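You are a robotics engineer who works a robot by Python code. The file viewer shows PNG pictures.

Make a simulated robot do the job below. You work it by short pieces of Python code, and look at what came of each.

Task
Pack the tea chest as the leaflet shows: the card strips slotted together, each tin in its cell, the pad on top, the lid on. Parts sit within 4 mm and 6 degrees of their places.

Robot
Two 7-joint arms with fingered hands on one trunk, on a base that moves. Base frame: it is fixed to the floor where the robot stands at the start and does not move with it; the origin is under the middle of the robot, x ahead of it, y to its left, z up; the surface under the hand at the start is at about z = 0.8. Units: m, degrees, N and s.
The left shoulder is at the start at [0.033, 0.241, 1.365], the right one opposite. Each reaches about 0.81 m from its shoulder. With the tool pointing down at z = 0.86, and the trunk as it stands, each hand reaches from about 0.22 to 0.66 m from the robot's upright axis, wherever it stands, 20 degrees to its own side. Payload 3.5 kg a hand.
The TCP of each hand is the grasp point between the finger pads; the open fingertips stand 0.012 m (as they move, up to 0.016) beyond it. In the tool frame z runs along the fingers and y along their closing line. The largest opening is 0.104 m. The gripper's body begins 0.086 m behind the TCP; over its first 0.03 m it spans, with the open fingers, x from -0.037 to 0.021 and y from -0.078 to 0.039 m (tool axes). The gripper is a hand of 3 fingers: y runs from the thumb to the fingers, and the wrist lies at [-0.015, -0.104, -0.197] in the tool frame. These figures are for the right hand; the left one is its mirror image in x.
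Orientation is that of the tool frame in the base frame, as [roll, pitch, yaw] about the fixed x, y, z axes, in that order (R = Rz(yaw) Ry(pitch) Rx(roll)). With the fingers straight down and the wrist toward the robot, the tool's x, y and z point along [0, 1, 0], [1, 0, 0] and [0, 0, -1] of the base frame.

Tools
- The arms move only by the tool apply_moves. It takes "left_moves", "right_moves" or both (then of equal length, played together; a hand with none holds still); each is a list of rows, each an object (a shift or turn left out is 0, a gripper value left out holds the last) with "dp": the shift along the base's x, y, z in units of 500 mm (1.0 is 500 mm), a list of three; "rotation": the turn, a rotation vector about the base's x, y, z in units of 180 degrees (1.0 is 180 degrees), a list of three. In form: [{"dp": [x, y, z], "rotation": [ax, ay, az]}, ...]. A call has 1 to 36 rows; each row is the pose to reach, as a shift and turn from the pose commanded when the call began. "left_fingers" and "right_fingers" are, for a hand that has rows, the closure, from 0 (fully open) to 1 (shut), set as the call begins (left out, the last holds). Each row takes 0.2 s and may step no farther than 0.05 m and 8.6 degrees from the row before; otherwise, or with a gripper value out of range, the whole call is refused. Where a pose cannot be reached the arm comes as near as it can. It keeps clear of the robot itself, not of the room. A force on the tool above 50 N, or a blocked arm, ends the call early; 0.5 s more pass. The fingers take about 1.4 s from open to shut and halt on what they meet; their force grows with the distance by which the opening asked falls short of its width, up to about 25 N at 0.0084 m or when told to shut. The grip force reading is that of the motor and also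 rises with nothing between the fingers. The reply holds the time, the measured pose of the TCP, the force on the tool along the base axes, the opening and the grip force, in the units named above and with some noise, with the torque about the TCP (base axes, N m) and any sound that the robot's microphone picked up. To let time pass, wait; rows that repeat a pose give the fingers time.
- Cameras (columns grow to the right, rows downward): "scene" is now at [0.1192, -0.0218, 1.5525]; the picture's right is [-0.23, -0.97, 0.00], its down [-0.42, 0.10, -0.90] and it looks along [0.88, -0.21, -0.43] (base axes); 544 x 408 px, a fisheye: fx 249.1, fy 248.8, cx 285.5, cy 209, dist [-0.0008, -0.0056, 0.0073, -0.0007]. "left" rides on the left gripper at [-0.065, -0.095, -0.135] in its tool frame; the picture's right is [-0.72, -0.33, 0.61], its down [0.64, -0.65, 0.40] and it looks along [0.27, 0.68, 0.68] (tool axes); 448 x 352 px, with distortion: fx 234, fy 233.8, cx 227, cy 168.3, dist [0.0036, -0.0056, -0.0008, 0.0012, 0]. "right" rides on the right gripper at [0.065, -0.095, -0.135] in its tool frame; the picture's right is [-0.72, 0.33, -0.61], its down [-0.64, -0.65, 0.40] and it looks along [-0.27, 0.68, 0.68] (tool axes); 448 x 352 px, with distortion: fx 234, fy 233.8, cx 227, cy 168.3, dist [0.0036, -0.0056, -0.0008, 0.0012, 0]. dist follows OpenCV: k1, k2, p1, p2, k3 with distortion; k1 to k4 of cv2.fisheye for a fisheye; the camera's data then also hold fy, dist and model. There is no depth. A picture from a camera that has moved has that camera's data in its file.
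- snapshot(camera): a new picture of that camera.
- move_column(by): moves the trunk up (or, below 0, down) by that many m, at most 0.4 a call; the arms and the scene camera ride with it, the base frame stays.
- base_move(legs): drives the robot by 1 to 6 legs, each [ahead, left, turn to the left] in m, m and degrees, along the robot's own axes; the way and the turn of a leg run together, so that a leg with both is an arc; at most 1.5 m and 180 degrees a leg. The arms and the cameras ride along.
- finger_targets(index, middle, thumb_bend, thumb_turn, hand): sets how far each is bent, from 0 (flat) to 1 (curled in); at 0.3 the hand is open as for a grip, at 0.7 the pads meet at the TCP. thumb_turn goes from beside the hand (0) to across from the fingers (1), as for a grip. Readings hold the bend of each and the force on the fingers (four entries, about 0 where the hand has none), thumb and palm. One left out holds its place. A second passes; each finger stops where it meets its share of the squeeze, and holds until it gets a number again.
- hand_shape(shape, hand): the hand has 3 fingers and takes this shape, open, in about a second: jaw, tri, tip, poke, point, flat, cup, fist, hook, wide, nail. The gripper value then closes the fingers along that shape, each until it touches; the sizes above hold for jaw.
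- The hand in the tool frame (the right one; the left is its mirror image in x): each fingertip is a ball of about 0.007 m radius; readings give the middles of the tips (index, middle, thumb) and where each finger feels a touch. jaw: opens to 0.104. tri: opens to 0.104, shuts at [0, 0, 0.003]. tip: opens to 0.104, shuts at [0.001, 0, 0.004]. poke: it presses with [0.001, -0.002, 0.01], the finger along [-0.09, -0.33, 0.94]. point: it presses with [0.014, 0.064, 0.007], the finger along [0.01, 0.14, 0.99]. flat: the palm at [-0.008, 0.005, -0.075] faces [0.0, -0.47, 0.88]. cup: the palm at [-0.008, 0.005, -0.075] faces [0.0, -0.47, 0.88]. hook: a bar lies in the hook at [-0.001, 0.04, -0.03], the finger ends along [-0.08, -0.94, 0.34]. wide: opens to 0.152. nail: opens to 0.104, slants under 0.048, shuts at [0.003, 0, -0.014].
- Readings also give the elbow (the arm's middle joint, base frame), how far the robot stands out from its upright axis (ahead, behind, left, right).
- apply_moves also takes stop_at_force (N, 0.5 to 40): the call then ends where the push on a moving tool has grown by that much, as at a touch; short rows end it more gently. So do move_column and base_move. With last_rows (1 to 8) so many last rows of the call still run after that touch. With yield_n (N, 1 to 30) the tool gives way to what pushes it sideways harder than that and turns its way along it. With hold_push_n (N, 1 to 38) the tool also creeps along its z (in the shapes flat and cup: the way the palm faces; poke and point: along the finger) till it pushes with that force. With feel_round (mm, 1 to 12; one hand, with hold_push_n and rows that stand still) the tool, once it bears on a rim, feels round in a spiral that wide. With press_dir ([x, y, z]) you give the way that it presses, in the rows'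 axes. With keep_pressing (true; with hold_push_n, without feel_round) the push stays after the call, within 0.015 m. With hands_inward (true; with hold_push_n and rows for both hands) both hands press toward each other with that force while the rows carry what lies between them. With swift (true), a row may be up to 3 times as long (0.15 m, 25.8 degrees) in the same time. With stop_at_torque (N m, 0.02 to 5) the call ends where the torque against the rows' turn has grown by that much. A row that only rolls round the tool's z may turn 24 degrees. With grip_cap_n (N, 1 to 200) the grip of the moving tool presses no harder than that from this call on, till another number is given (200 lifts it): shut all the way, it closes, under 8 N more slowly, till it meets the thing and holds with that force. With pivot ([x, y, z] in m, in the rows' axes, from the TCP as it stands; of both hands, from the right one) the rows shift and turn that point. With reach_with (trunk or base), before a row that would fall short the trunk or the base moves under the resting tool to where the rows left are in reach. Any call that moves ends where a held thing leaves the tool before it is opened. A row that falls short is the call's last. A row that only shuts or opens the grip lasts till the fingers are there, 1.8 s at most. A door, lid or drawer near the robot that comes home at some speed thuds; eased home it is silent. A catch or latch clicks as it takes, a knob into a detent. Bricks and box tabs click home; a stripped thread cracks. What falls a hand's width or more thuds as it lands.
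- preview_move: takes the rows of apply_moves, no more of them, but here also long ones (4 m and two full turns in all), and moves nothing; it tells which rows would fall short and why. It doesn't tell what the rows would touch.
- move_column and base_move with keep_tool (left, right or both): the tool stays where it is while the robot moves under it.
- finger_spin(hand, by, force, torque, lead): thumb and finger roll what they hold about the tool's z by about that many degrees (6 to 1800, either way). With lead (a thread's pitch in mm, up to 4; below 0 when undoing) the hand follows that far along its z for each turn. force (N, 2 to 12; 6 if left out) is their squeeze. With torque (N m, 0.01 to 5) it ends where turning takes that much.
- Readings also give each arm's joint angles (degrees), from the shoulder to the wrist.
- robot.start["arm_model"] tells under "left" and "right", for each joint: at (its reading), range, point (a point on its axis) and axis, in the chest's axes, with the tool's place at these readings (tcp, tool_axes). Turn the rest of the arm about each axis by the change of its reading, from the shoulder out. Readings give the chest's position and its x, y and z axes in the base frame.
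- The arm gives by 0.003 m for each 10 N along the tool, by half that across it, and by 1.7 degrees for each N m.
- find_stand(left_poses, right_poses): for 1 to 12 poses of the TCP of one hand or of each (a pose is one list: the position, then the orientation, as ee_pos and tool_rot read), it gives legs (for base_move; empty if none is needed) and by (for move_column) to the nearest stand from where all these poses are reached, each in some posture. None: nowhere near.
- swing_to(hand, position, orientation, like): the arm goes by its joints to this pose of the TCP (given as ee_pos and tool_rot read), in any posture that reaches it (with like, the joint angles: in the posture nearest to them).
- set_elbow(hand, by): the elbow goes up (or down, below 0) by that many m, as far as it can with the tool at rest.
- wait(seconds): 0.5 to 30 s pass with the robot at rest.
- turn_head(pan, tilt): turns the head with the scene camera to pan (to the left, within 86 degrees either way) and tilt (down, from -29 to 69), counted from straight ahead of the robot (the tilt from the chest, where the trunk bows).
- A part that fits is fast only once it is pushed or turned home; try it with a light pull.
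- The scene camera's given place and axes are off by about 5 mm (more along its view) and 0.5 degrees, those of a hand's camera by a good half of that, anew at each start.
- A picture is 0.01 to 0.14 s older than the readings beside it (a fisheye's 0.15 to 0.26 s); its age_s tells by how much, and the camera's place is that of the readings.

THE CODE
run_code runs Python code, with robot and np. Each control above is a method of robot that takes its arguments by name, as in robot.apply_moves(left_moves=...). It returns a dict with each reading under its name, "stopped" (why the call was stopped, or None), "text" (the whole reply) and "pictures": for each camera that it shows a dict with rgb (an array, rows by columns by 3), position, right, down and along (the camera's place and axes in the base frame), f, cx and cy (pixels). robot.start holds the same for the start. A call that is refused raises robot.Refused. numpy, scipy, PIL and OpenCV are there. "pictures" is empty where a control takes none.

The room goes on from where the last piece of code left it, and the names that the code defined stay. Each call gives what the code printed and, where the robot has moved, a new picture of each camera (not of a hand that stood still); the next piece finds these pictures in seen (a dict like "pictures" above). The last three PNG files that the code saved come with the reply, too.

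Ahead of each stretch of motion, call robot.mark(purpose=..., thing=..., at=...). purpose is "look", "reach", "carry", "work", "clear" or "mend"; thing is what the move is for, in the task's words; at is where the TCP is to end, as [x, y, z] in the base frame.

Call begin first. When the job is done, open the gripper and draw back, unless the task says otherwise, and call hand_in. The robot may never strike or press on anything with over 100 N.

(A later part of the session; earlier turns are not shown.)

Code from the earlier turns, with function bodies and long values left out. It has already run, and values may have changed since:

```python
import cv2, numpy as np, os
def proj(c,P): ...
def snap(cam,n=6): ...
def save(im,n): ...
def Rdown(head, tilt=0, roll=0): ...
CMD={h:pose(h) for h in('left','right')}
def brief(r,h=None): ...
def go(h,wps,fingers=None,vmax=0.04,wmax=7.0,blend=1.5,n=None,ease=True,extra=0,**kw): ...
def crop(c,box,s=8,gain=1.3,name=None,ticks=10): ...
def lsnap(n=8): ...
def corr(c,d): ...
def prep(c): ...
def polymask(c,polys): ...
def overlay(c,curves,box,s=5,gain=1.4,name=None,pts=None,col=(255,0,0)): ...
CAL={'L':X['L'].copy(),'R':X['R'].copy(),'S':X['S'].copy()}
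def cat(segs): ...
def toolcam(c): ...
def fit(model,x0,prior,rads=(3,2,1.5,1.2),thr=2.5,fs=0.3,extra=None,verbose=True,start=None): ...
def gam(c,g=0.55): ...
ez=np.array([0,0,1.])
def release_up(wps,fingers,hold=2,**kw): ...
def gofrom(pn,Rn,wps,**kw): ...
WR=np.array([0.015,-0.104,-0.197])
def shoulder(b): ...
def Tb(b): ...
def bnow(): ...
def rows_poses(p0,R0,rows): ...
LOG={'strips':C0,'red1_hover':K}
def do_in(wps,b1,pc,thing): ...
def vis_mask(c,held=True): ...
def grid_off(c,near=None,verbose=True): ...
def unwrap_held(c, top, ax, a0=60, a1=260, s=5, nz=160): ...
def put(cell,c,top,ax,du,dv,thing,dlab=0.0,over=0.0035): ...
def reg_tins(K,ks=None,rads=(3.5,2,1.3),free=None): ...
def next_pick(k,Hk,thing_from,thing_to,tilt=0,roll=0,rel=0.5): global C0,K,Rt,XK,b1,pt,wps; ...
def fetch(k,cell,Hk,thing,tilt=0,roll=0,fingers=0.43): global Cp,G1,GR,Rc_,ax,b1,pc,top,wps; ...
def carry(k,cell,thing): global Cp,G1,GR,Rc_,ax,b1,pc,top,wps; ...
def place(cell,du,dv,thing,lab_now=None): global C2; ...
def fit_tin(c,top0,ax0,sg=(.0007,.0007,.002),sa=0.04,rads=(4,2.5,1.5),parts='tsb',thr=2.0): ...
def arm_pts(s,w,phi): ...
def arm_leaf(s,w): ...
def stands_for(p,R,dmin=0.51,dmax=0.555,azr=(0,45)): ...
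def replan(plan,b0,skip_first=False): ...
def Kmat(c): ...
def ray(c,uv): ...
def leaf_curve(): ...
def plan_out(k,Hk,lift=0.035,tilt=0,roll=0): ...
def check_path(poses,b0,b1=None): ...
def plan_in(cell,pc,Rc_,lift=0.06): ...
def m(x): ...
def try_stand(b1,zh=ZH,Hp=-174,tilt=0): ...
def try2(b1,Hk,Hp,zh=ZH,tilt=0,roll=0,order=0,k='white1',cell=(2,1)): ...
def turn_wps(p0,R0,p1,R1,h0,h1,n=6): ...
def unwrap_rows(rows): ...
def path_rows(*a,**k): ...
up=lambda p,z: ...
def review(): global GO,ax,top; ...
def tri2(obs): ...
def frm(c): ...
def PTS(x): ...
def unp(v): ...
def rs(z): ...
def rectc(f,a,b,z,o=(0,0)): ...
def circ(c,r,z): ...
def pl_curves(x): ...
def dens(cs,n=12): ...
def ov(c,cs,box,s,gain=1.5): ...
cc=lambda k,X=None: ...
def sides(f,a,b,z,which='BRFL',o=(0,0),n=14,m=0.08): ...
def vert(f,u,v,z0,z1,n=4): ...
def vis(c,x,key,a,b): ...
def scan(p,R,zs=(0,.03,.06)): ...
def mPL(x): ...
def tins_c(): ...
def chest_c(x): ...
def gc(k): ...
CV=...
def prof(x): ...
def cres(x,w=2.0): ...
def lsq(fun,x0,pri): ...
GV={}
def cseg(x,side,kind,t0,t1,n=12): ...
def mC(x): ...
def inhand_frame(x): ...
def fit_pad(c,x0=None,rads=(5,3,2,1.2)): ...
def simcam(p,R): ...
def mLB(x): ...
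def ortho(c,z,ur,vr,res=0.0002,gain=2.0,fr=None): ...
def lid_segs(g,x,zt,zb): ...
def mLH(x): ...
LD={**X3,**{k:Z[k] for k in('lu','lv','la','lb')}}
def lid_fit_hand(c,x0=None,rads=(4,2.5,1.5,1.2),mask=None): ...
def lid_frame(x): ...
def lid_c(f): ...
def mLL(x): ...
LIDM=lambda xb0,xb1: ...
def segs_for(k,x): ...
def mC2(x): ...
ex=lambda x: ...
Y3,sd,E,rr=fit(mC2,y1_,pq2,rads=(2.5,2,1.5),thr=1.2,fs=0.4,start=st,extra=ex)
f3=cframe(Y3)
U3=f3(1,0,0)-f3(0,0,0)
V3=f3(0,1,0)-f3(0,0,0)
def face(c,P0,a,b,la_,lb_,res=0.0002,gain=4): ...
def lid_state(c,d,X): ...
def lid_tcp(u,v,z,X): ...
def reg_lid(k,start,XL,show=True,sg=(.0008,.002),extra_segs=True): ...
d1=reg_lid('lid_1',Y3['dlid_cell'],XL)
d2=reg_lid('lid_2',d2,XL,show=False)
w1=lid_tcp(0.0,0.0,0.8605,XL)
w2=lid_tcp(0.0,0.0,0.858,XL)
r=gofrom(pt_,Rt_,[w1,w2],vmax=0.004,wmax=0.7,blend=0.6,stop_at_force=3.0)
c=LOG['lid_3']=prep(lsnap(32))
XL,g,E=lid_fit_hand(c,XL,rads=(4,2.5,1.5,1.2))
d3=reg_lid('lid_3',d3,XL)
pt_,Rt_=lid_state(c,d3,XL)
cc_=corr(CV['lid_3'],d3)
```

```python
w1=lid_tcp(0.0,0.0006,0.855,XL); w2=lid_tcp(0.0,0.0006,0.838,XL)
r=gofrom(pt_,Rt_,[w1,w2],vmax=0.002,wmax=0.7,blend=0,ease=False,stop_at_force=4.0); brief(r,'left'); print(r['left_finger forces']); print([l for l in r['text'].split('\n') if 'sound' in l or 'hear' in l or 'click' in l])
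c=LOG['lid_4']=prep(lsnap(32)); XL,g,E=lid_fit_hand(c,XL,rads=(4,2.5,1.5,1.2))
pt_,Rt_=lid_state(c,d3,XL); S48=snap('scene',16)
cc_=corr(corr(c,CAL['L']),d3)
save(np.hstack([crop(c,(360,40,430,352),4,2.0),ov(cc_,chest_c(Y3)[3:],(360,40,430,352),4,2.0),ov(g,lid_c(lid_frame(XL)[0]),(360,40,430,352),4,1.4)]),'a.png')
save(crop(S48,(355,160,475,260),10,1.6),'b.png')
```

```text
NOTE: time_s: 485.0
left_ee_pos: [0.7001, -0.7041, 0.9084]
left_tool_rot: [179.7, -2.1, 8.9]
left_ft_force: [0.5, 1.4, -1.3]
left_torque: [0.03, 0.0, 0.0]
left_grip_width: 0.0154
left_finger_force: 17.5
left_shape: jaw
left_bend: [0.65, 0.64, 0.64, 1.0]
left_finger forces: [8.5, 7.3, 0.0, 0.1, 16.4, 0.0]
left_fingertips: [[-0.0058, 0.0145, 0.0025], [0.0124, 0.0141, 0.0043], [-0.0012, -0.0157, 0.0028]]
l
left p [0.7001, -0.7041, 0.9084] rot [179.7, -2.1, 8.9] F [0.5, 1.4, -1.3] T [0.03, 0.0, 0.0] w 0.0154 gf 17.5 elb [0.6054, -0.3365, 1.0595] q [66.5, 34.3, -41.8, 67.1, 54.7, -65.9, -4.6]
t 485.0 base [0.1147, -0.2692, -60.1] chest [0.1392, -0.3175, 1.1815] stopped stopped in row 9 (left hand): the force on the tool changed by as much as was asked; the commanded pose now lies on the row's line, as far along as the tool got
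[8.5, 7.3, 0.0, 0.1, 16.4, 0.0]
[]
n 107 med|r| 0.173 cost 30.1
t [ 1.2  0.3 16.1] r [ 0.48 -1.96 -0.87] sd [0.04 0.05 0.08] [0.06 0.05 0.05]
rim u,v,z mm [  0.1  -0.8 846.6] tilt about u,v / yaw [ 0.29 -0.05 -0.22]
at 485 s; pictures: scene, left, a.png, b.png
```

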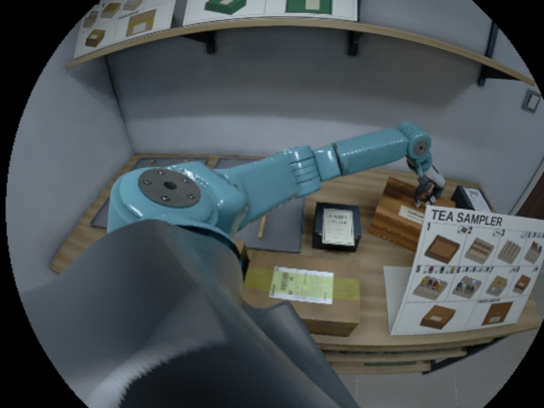

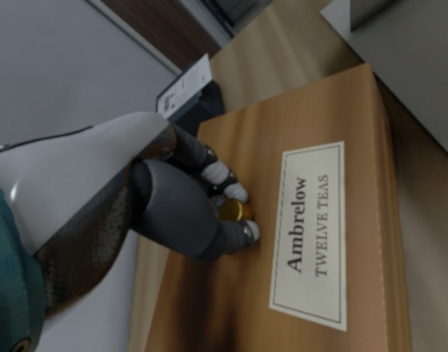

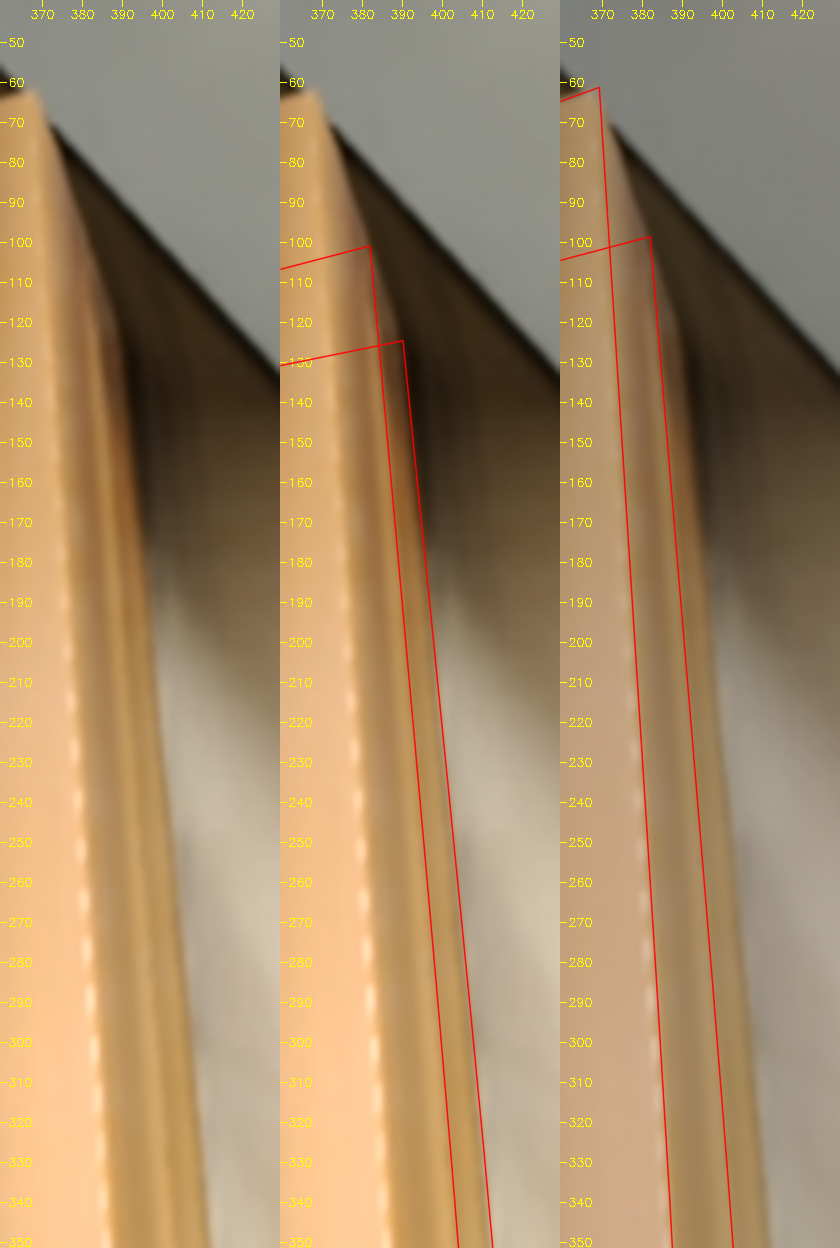

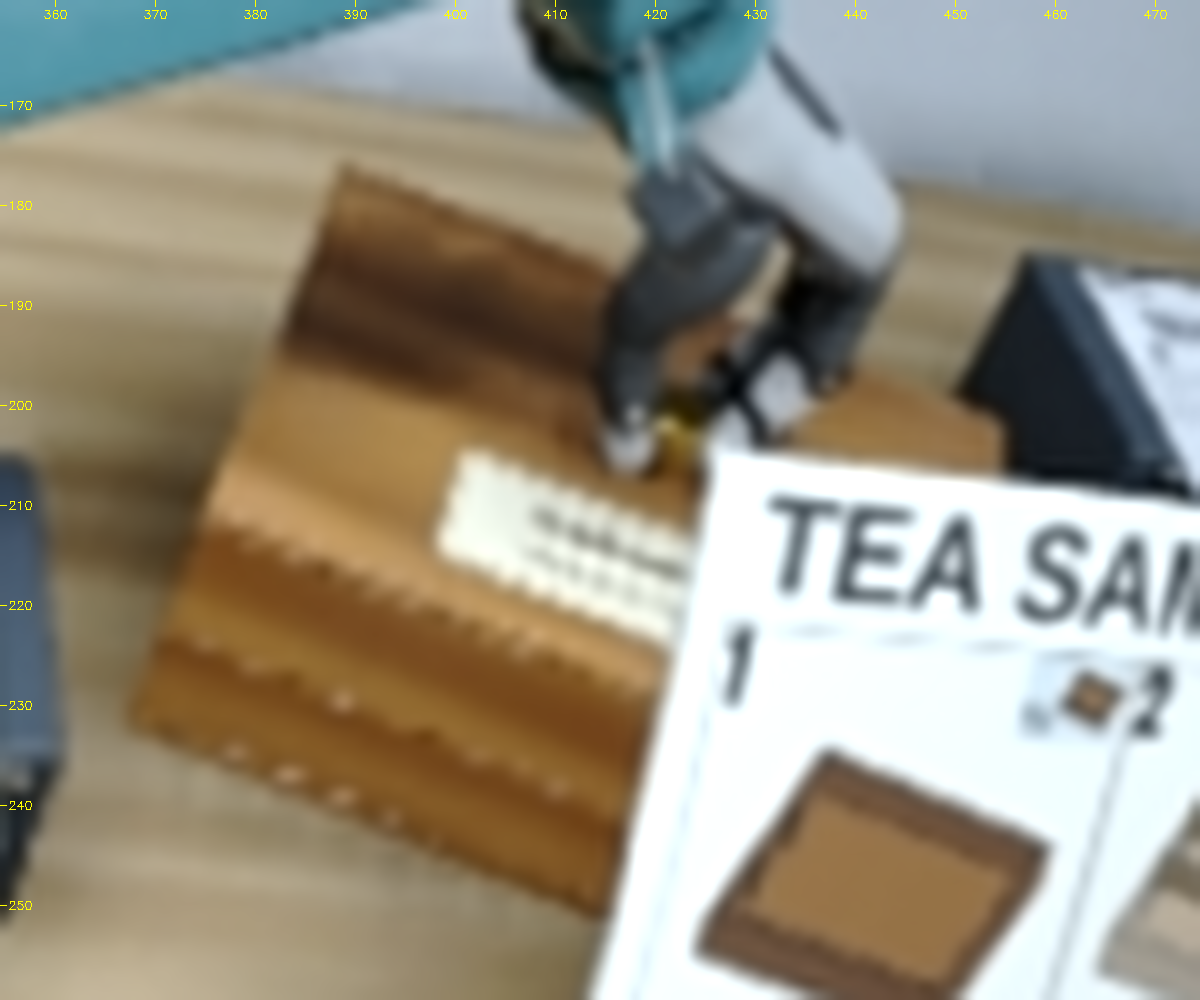

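```python
p,R=CMD['left']
robot.mark(purpose='work',thing='lid',at=(p-ez*0.002).tolist())
r=go('left',[(p-ez*0.012,R)],n=10,ease=False,stop_at_force=15.0); brief(r,'left'); print(r['left_finger forces'],r['left_touch']); print(r['text'][-700:])
c=LOG['lid_5']=prep(lsnap(32)); XL,g,E=lid_fit_hand(c,XL,rads=(4,2.5,1.5,1.2))
pt_,Rt_=lid_state(c,d3,XL); S49=snap('scene',16)
cc_=corr(corr(c,CAL['L']),d3)
save(np.hstack([crop(LOG['lid_4'],(355,50,405,170),9,2.4),crop(c,(355,50,405,170),9,2.4)]),'a.png')
save(np.hstack([crop(S48,(360,165,430,260),9,1.6),crop(S49,(360,165,430,260),9,1.6)]),'b.png')
```

```text
NOTE: time_s: 487.7
left_ee_pos: [0.7004, -0.7046, 0.908]
left_tool_rot: [179.7, -2.1, 9.0]
left_ft_force: [0.4, 0.3, 2.3]
left_torque: [0.0, 0.0, -0.03]
left_grip_width: 0.0157
left_finger_force: 18.3
left_shape: jaw
left_bend: [0.65, 0.65, 0.64, 1.0]
left_finger forces: [9.2, 8.0, 0.0, 0.1, 16.3, 0.0]
left_fingertips: [[-0.0058, 0.0145, 0.0025], [0.0124, 0.0141, 0.0043], [-0.0012, -0.0157, 0.0028]]
le
left p [0.7004, -0.7046, 0.908] rot [179.7, -2.1, 9.0] F [0.4, 0.3, 2.3] T [0.0, 0.0, -0.03] w 0.0157 gf 18.3 elb [0.6054, -0.3365, 1.0595] q [66.4, 34.2, -41.7, 66.9, 54.6, -65.8, -4.7]
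t 487.7 base [0.1147, -0.2693, -60.1] chest [0.1392, -0.3156, 1.1826] stopped stopped in row 10 (left hand): the force on the tool changed by as much as was asked; the commanded pose now lies on the row's line, as far along as the tool got
[9.2, 8.0, 0.0, 0.1, 16.3, 0.0] [[-0.0043, 0.0095, 0.0027], [0.0087, 0.01, 0.0039], [0.0006, -0.0108, 0.0036]]
.0066, 0.0576, 0.0029], [-0.0113, 0.0584, 0.0038], [0.0001, -0.0585, 0.0015]]
right_joint angles: [-53.9, 30.2, 17.9, 96.8, 84.5, -28.8, -74.4]
right_elbow: [-0.305, -0.3494, 1.0369]
left joints allow a turn about the tool's z of: [40.0, -100.0]
trunk travel left (down, up): [-0.276, 0.478]
robot x, y, heading: [0.1147, -0.2693, -60.1]
stands out: [0.726, 0.24, 0.468, 0.528]
chest position: [0.1392, -0.3156, 1.1826]
chest axes: [[0.4939, -0.8569, -0.1476], [0.8664, 0.4993, 0.0], [0.0737, -0.1279, 0.989]]
head pan, tilt: [62.0, 44.9]
stopped in row 10 (left hand): the force on the tool changed by as much as was asked; the commanded pose now lies on the row's line, as far along as the tool got
n 107 med|r| 0.263 cost 62.5
t [ 1.2 -0.  15.7] r [ 0.79 -2.05 -0.85] sd [0.05 0.06 0.09] [0.07 0.05 0.06]
rim u,v,z mm [  1.2   0.7 846.5] tilt about u,v / yaw [ 0.55  0.02 -0.1 ]
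at 488 s; pictures: scene, a.png, b.png
```

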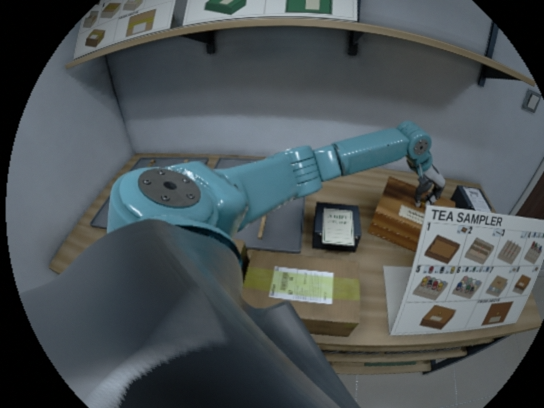

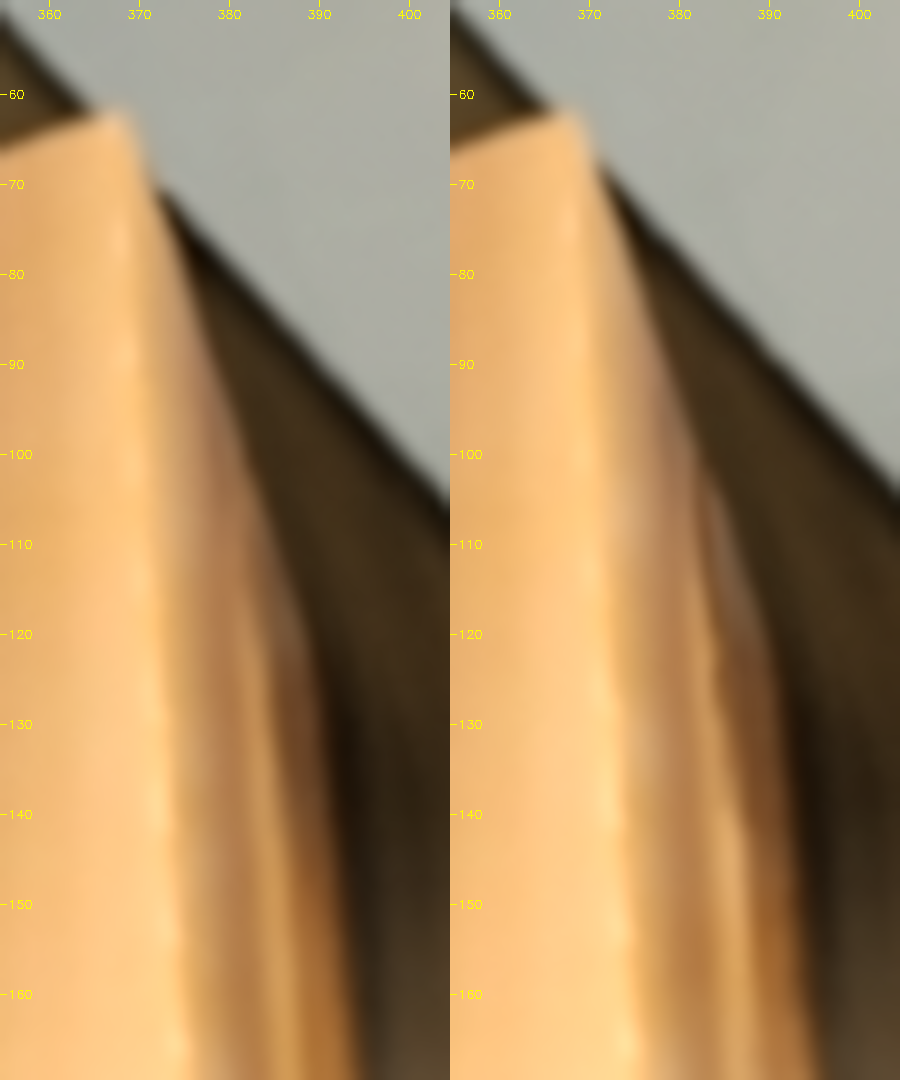

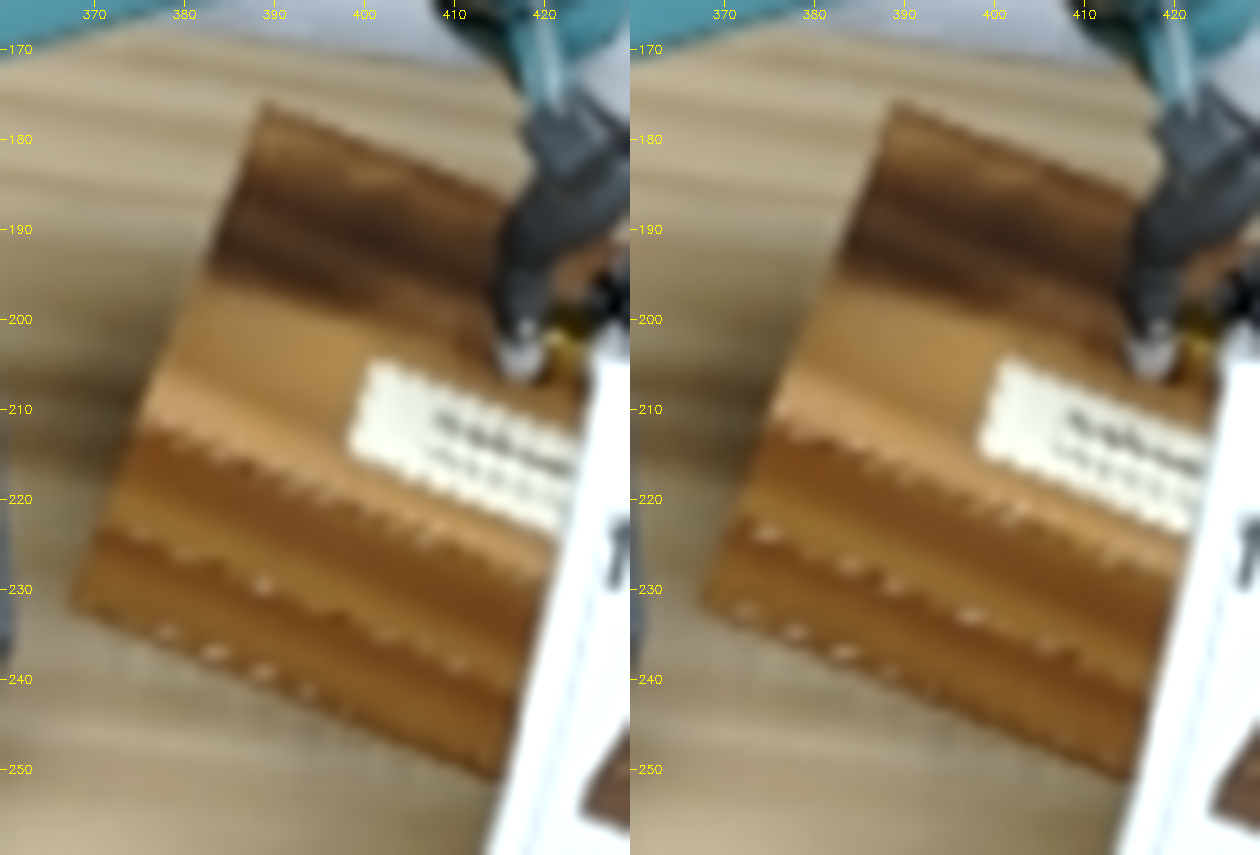

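```python
print([k for k in r if not k.startswith(('left','right'))])
p,R=CMD['left']
robot.mark(purpose='work',thing='lid',at=(p-ez*0.001).tolist())
r=go('left',[(p-ez*0.021,R)],n=8,ease=False,stop_at_force=24.0); brief(r,'left'); print(r['left_finger forces'],r['left_touch']); print([k for k in r if not k.startswith(('left','right'))]); print(r['text'][-250:])
c=LOG['lid_6']=prep(lsnap(24)); XL,g,E=lid_fit_hand(c,XL,rads=(5,4,2.5,1.5,1.2))
pt_,Rt_=lid_state(c,d3,XL)
save(np.hstack([crop(LOG['lid_5'],(355,50,405,170),9,2.4),crop(c,(355,50,405,170),9,2.4)]),'a.png')
```

```text
['stopped', 'text', 'time_s', 'trunk travel left (down, up)', 'robot x, y, heading', 'stands out', 'chest position', 'chest axes', 'head pan, tilt', 'stopped in row 10 (left hand)', 'pictures']
NOTE: time_s: 489.9
left_ee_pos: [0.6987, -0.7058, 0.907]
left_tool_rot: [179.3, -2.5, 9.1]
left_ft_force: [-0.7, 0.9, 3.3]
left_torque: [0.02, -0.01, -0.04]
left_grip_width: 0.0148
left_finger_force: 18.1
left_shape: jaw
left_bend: [0.66, 0.65, 0.64, 1.0]
left_finger forces: [9.4, 8.7, 0.0, 0.0, 17.5, 0.0]
left_fingertips: [[-0.0058, 0.0145, 0.0025], [0.0116, 0.0141, 0.0047], [-0.0012, -0.0157, 0.0028]
left p [0.6987, -0.7058, 0.907] rot [179.3, -2.5, 9.1] F [-0.7, 0.9, 3.3] T [0.02, -0.01, -0.04] w 0.0148 gf 18.1 elb [0.6089, -0.3389, 1.0576] q [65.9, 34.2, -41.4, 67.3, 54.1, -65.3, -4.7]
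t 489.9 base [0.1147, -0.2693, -60.2] chest [0.1387, -0.3154, 1.1825] stopped stopped in row 8 (left hand): the force on the tool changed by as much as was asked; the commanded pose now lies on the row's line, as far along as the tool got
[9.4, 8.7, 0.0, 0.0, 17.5, 0.0] [[-0.0039, 0.0105, 0.0032], [0.0092, 0.0107, 0.0039], [0.0002, -0.0118, 0.0032]]
['stopped', 'text', 'time_s', 'trunk travel left (down, up)', 'robot x, y, heading', 'stands out', 'chest position', 'chest axes', 'head pan, tilt', 'stopped in row 8 (left hand)', 'pictures']
.1474], [0.8665, 0.4992, 0.0003], [0.0733, -0.1278, 0.9891]]
head pan, tilt: [62.0, 44.9]
stopped in row 8 (left hand): the force on the tool changed by as much as was asked; the commanded pose now lies on the row's line, as far along as the tool got
n 107 med|r| 0.268 cost 77.0
t [ 1.3 -0.4 14.8] r [ 1.22 -2.36 -0.81] sd [0.05 0.06 0.09] [0.07 0.05 0.06]
rim u,v,z mm [  1.4   1.1 846.8] tilt about u,v / yaw [ 0.45 -0.03 -0.22]
at 490 s; pictures: scene, a.png
```

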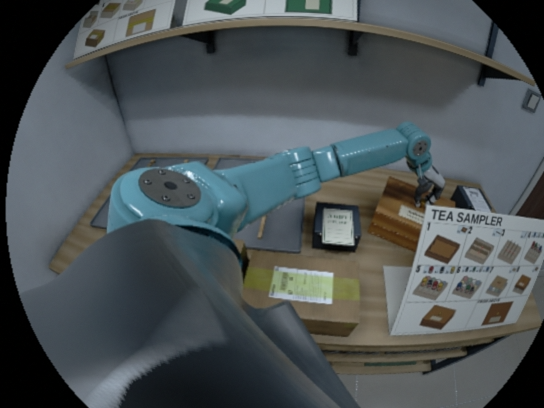

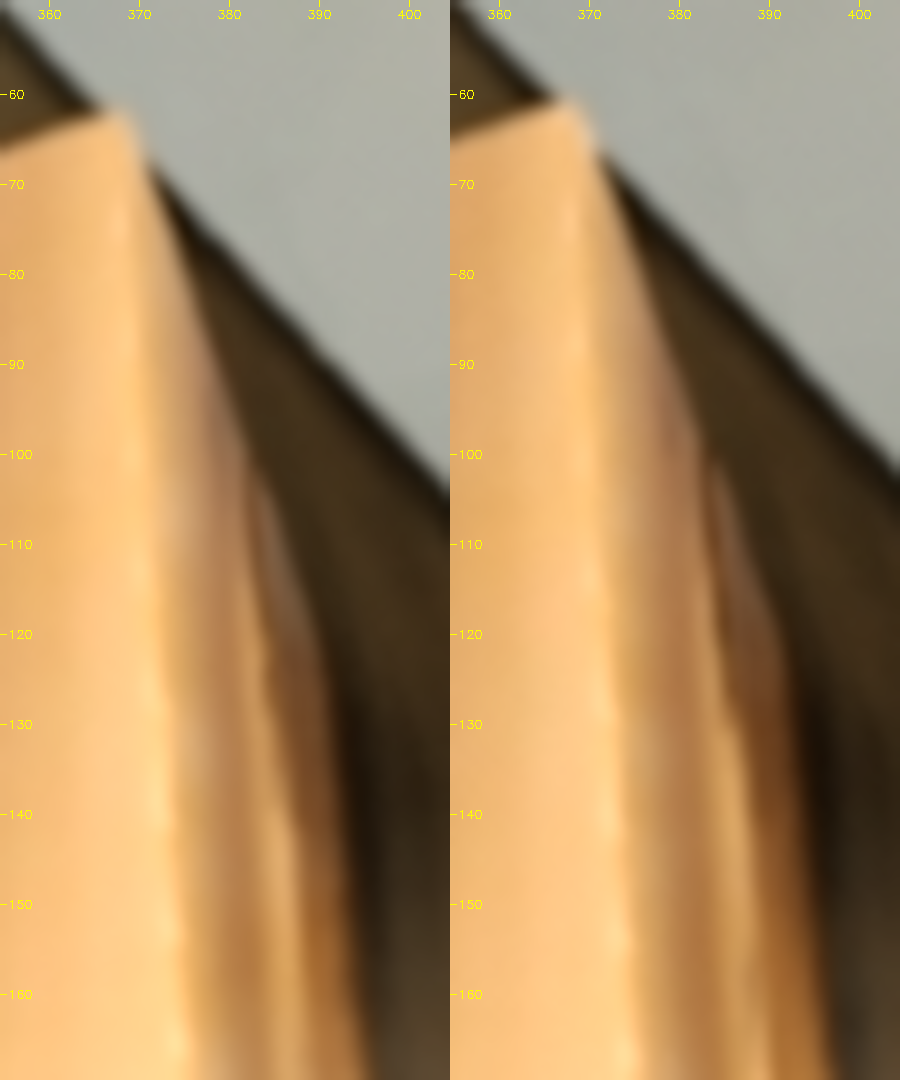

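```python
p,R=CMD['left']; b0=bnow()
pe=np.array([0.675,-0.475,0.995]); Re=Rdown(-48)
w_a=[(p+ez*0.03,R),(p+np.array([0,0.004,0.06]),Rdown(-78))]
w_b=[(pe,Re)]
P=rows_poses(p,R,path_rows(p,R,w_a+w_b,vmax=0.03,wmax=7,blend=1.0)); check_path(P,b0)
print(robot.preview_move(left_moves=path_rows(p,R,w_a+w_b,vmax=0.045,wmax=8.3,ease=False))['text'][:100])
c=simcam(pe,Re); print(proj(c,[f3(su*.0897,sv*.1177,z) for su,sv in[(-1,1),(-1,-1),(1,1),(1,-1)] for z in(.892,.845,.80)]).round(0).reshape(4,6))
print(np.linalg.norm(pe+Re.apply(WR)-shoulder(b0)))
```

```text
{'cam': 0.083, 'wrist': 0.17, 'arm': 0.138, 'tcp': 0.179, 'wall': 0.321, 'elbow': 0.584, 'reach': 0.072}
every row is in reach
left fingertips at the last pose, as now bent (base frame): [[0.681, -0.489, 0
[[300. 167. 315. 182. 326. 193.]
 [419.  -1. 421.  32. 423.  57.]
 [220. 126. 236. 139. 249. 150.]
 [299.  12. 309.  34. 318.  52.]]
0.3110409244244636
at 490 s; pictures: scene
```

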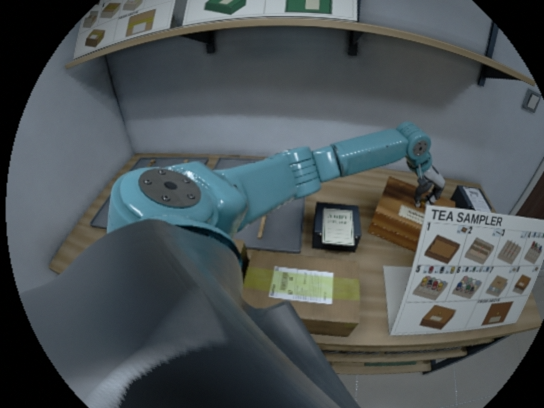

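```python
pe=np.array([0.69,-0.485,0.995]); Re=Rdown(-54)
robot.mark(purpose='clear',thing='lid',at=pe.tolist())
r=release_up([(p+ez*0.03,R),(p+np.array([0,0.004,0.055]),R)],0.64,hold=2,vmax=0.025,wmax=7,blend=1.0); brief(r,'left')
assert not r['stopped']
LOG['lid_free']=prep(lsnap(16))
r=go('left',[(pe,Re)],fingers=0.0,vmax=0.035,wmax=7); brief(r,'left')
c=LOG['final']=prep(lsnap(32)); S50=snap('scene',24)
save(crop(c,(200,0,448,230),5,1.7),'a.png'); save(crop(S50,(340,150,480,270),8,1.4),'b.png'); save(crop(LOG['lid_free'],(0,0,448,352),2,1.4,ticks=50),'c.png')
```

```text
left p [0.6994, -0.7002, 0.9584] rot [179.8, -2.0, 8.9] F [0.1, 0.6, 0.1] T [-0.03, -0.03, -0.02] w 0.0373 gf 0.0 elb [0.617, -0.3376, 1.076] q [70.3, 35.4, -40.1, 70.2, 55.6, -72.5, -3.2]
t 494.2 base [0.1147, -0.2692, -60.1] chest [0.1392, -0.3156, 1.1827] stopped None
left p [0.6909, -0.4846, 0.9919] rot [-179.6, 0.1, 35.9] F [-0.2, 0.0, 0.4] T [-0.03, -0.01, -0.01] w 0.103 gf 0.1 elb [0.6417, -0.1194, 1.1326] q [40.1, 78.5, -23.0, 120.8, 62.0, -75.1, 42.2]
t 496.4 base [0.1147, -0.2693, -60.1] chest [0.1401, -0.3162, 1.1816] stopped None
at 496 s; pictures: scene, left, a.png, b.png, c.png
```

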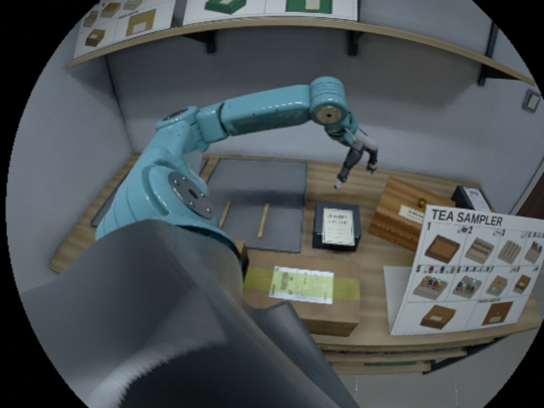

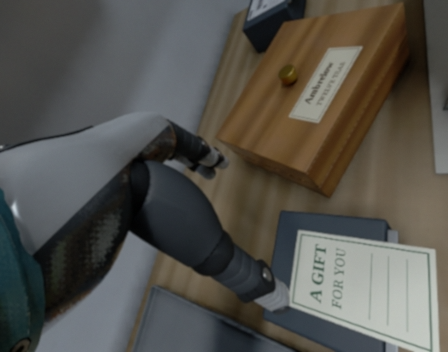

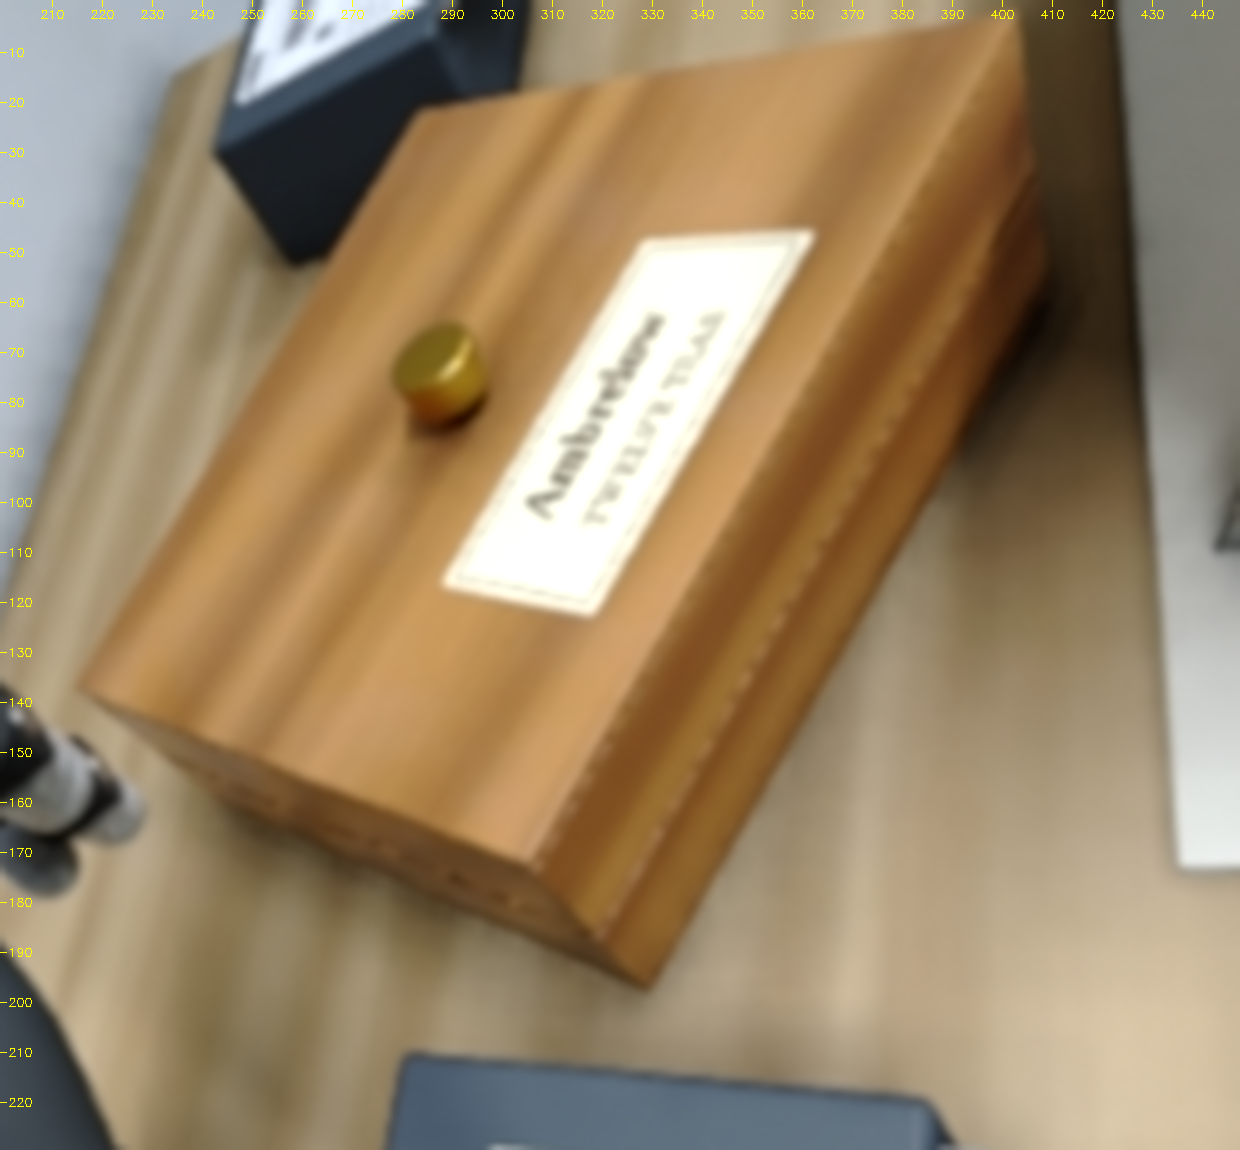

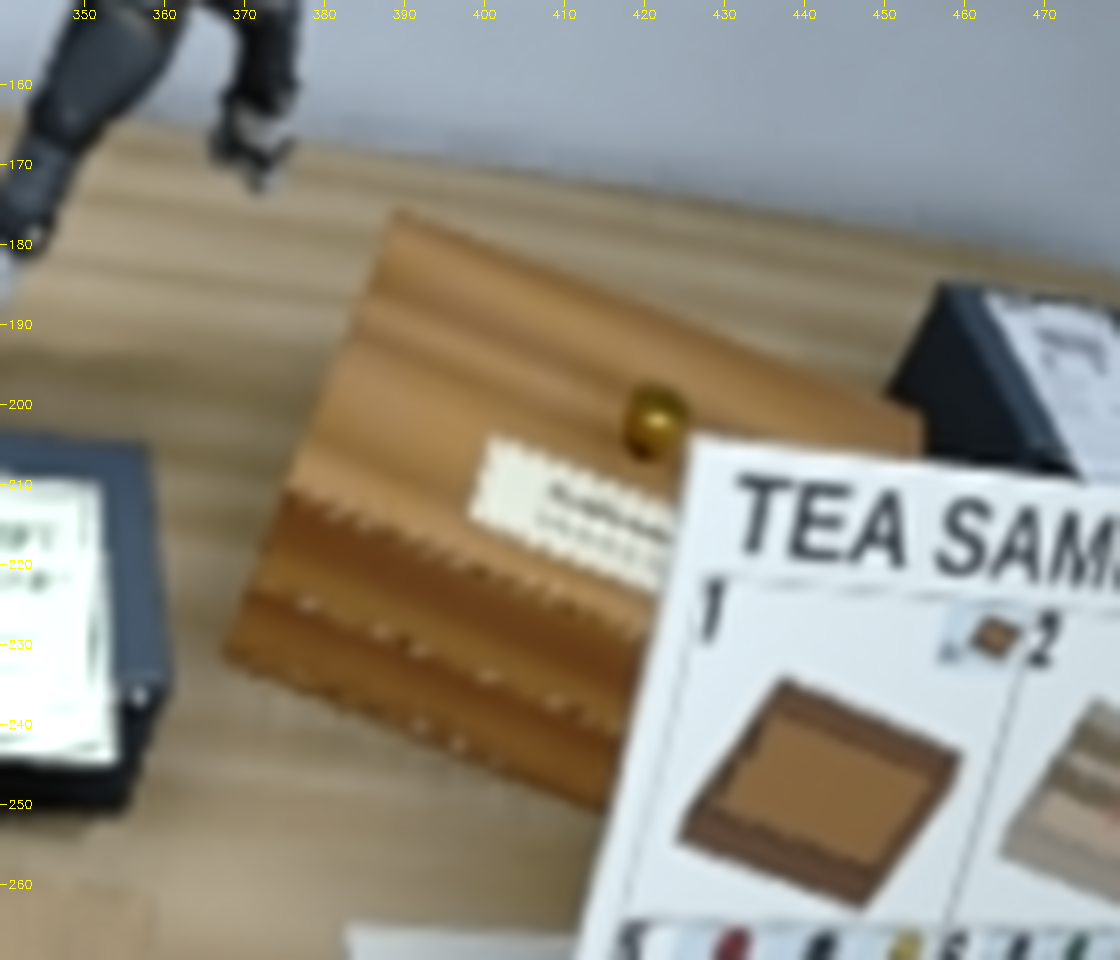

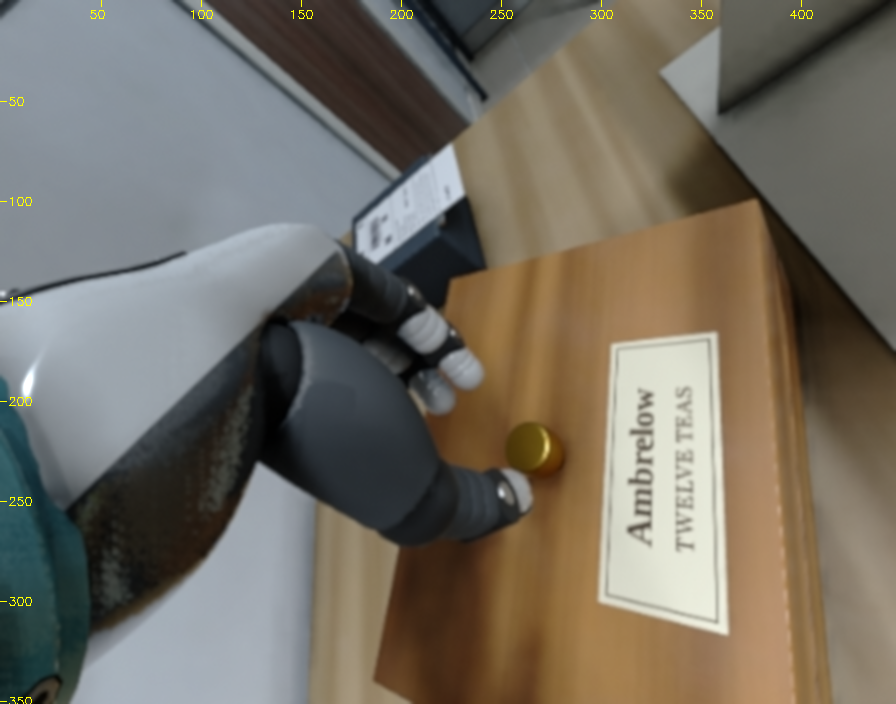

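```python
cf=corr(LOG['final'],CAL['L']); g=polymask(gam(cf,0.7),[[(0,140),(150,105),(180,115),(232,155),(232,180),(300,290),(200,352),(0,352)]])
def mF(x):
    fl=frm(x['l'])
    segs=sides(fl,(LD['lu'][0]-LD['lu'][1])/2,LD['lv'],x['lz'],o=(LD['lu'].mean(),0),n=12,m=.1)+sides(fl,LD['la'],LD['lb'],x['lz'],'BRL',n=20)
    segs+=[cseg(Y3,'F','b',-.09,.11,24),cseg(Y3,'L','b',-.085,.05,16),vert(f3,-.0897,-.1177,.803,.843,6),vert(f3,-.0897,.1177,.803,.843,6)]
    return [(corr(g,x['d']),*cat(segs),0.8)]
Z,sd,E,rr=fit(mF,dict(d=np.zeros(6),l=Y3['c'].copy(),lz=0.892),dict(d=[.0015]*3+[.003]*3,l=[.003,.003,1.5],lz=.002),rads=(3,2,1.5),thr=1.0,fs=0.4)
d=np.r_[Z['l'][:2],0]-f3(0,0,0); print('lid u,v mm',(1e3*np.array([d@U3,d@V3])).round(1),'yaw',round(Z['l'][2]-Y3['c'][2],2),'top',round(Z['lz'],4))
c=corr(cf,Z['d'])
save(np.vstack([face(c,f3(-.0897,.1277,0.90),-V3,-ez,0.256,0.105,gain=2.6),face(corr(S50,CAL['S']),f3(-.0897,.1277,0.90),-V3,-ez,0.256,0.105,gain=2.0)]),'a.png')
```

```text
n 154 med|r| 0.236 cost 45.6
lid u,v mm [ 1.  -1.4] yaw -0.17 top 0.8919
at 496 s; pictures: a.png
```

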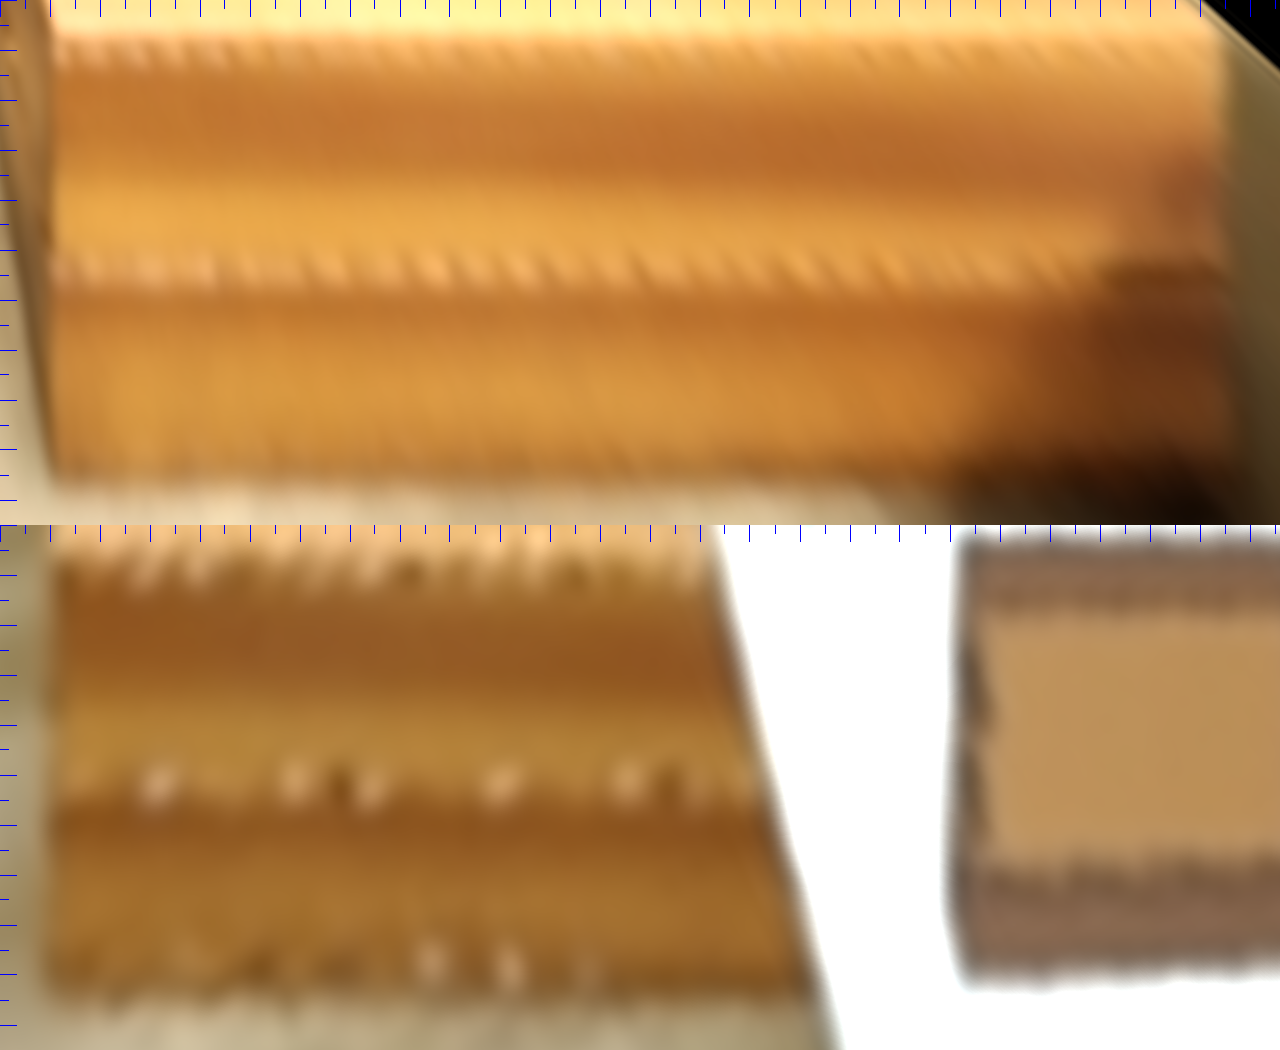

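Request:
hand_in()

```text
Handed in.
```

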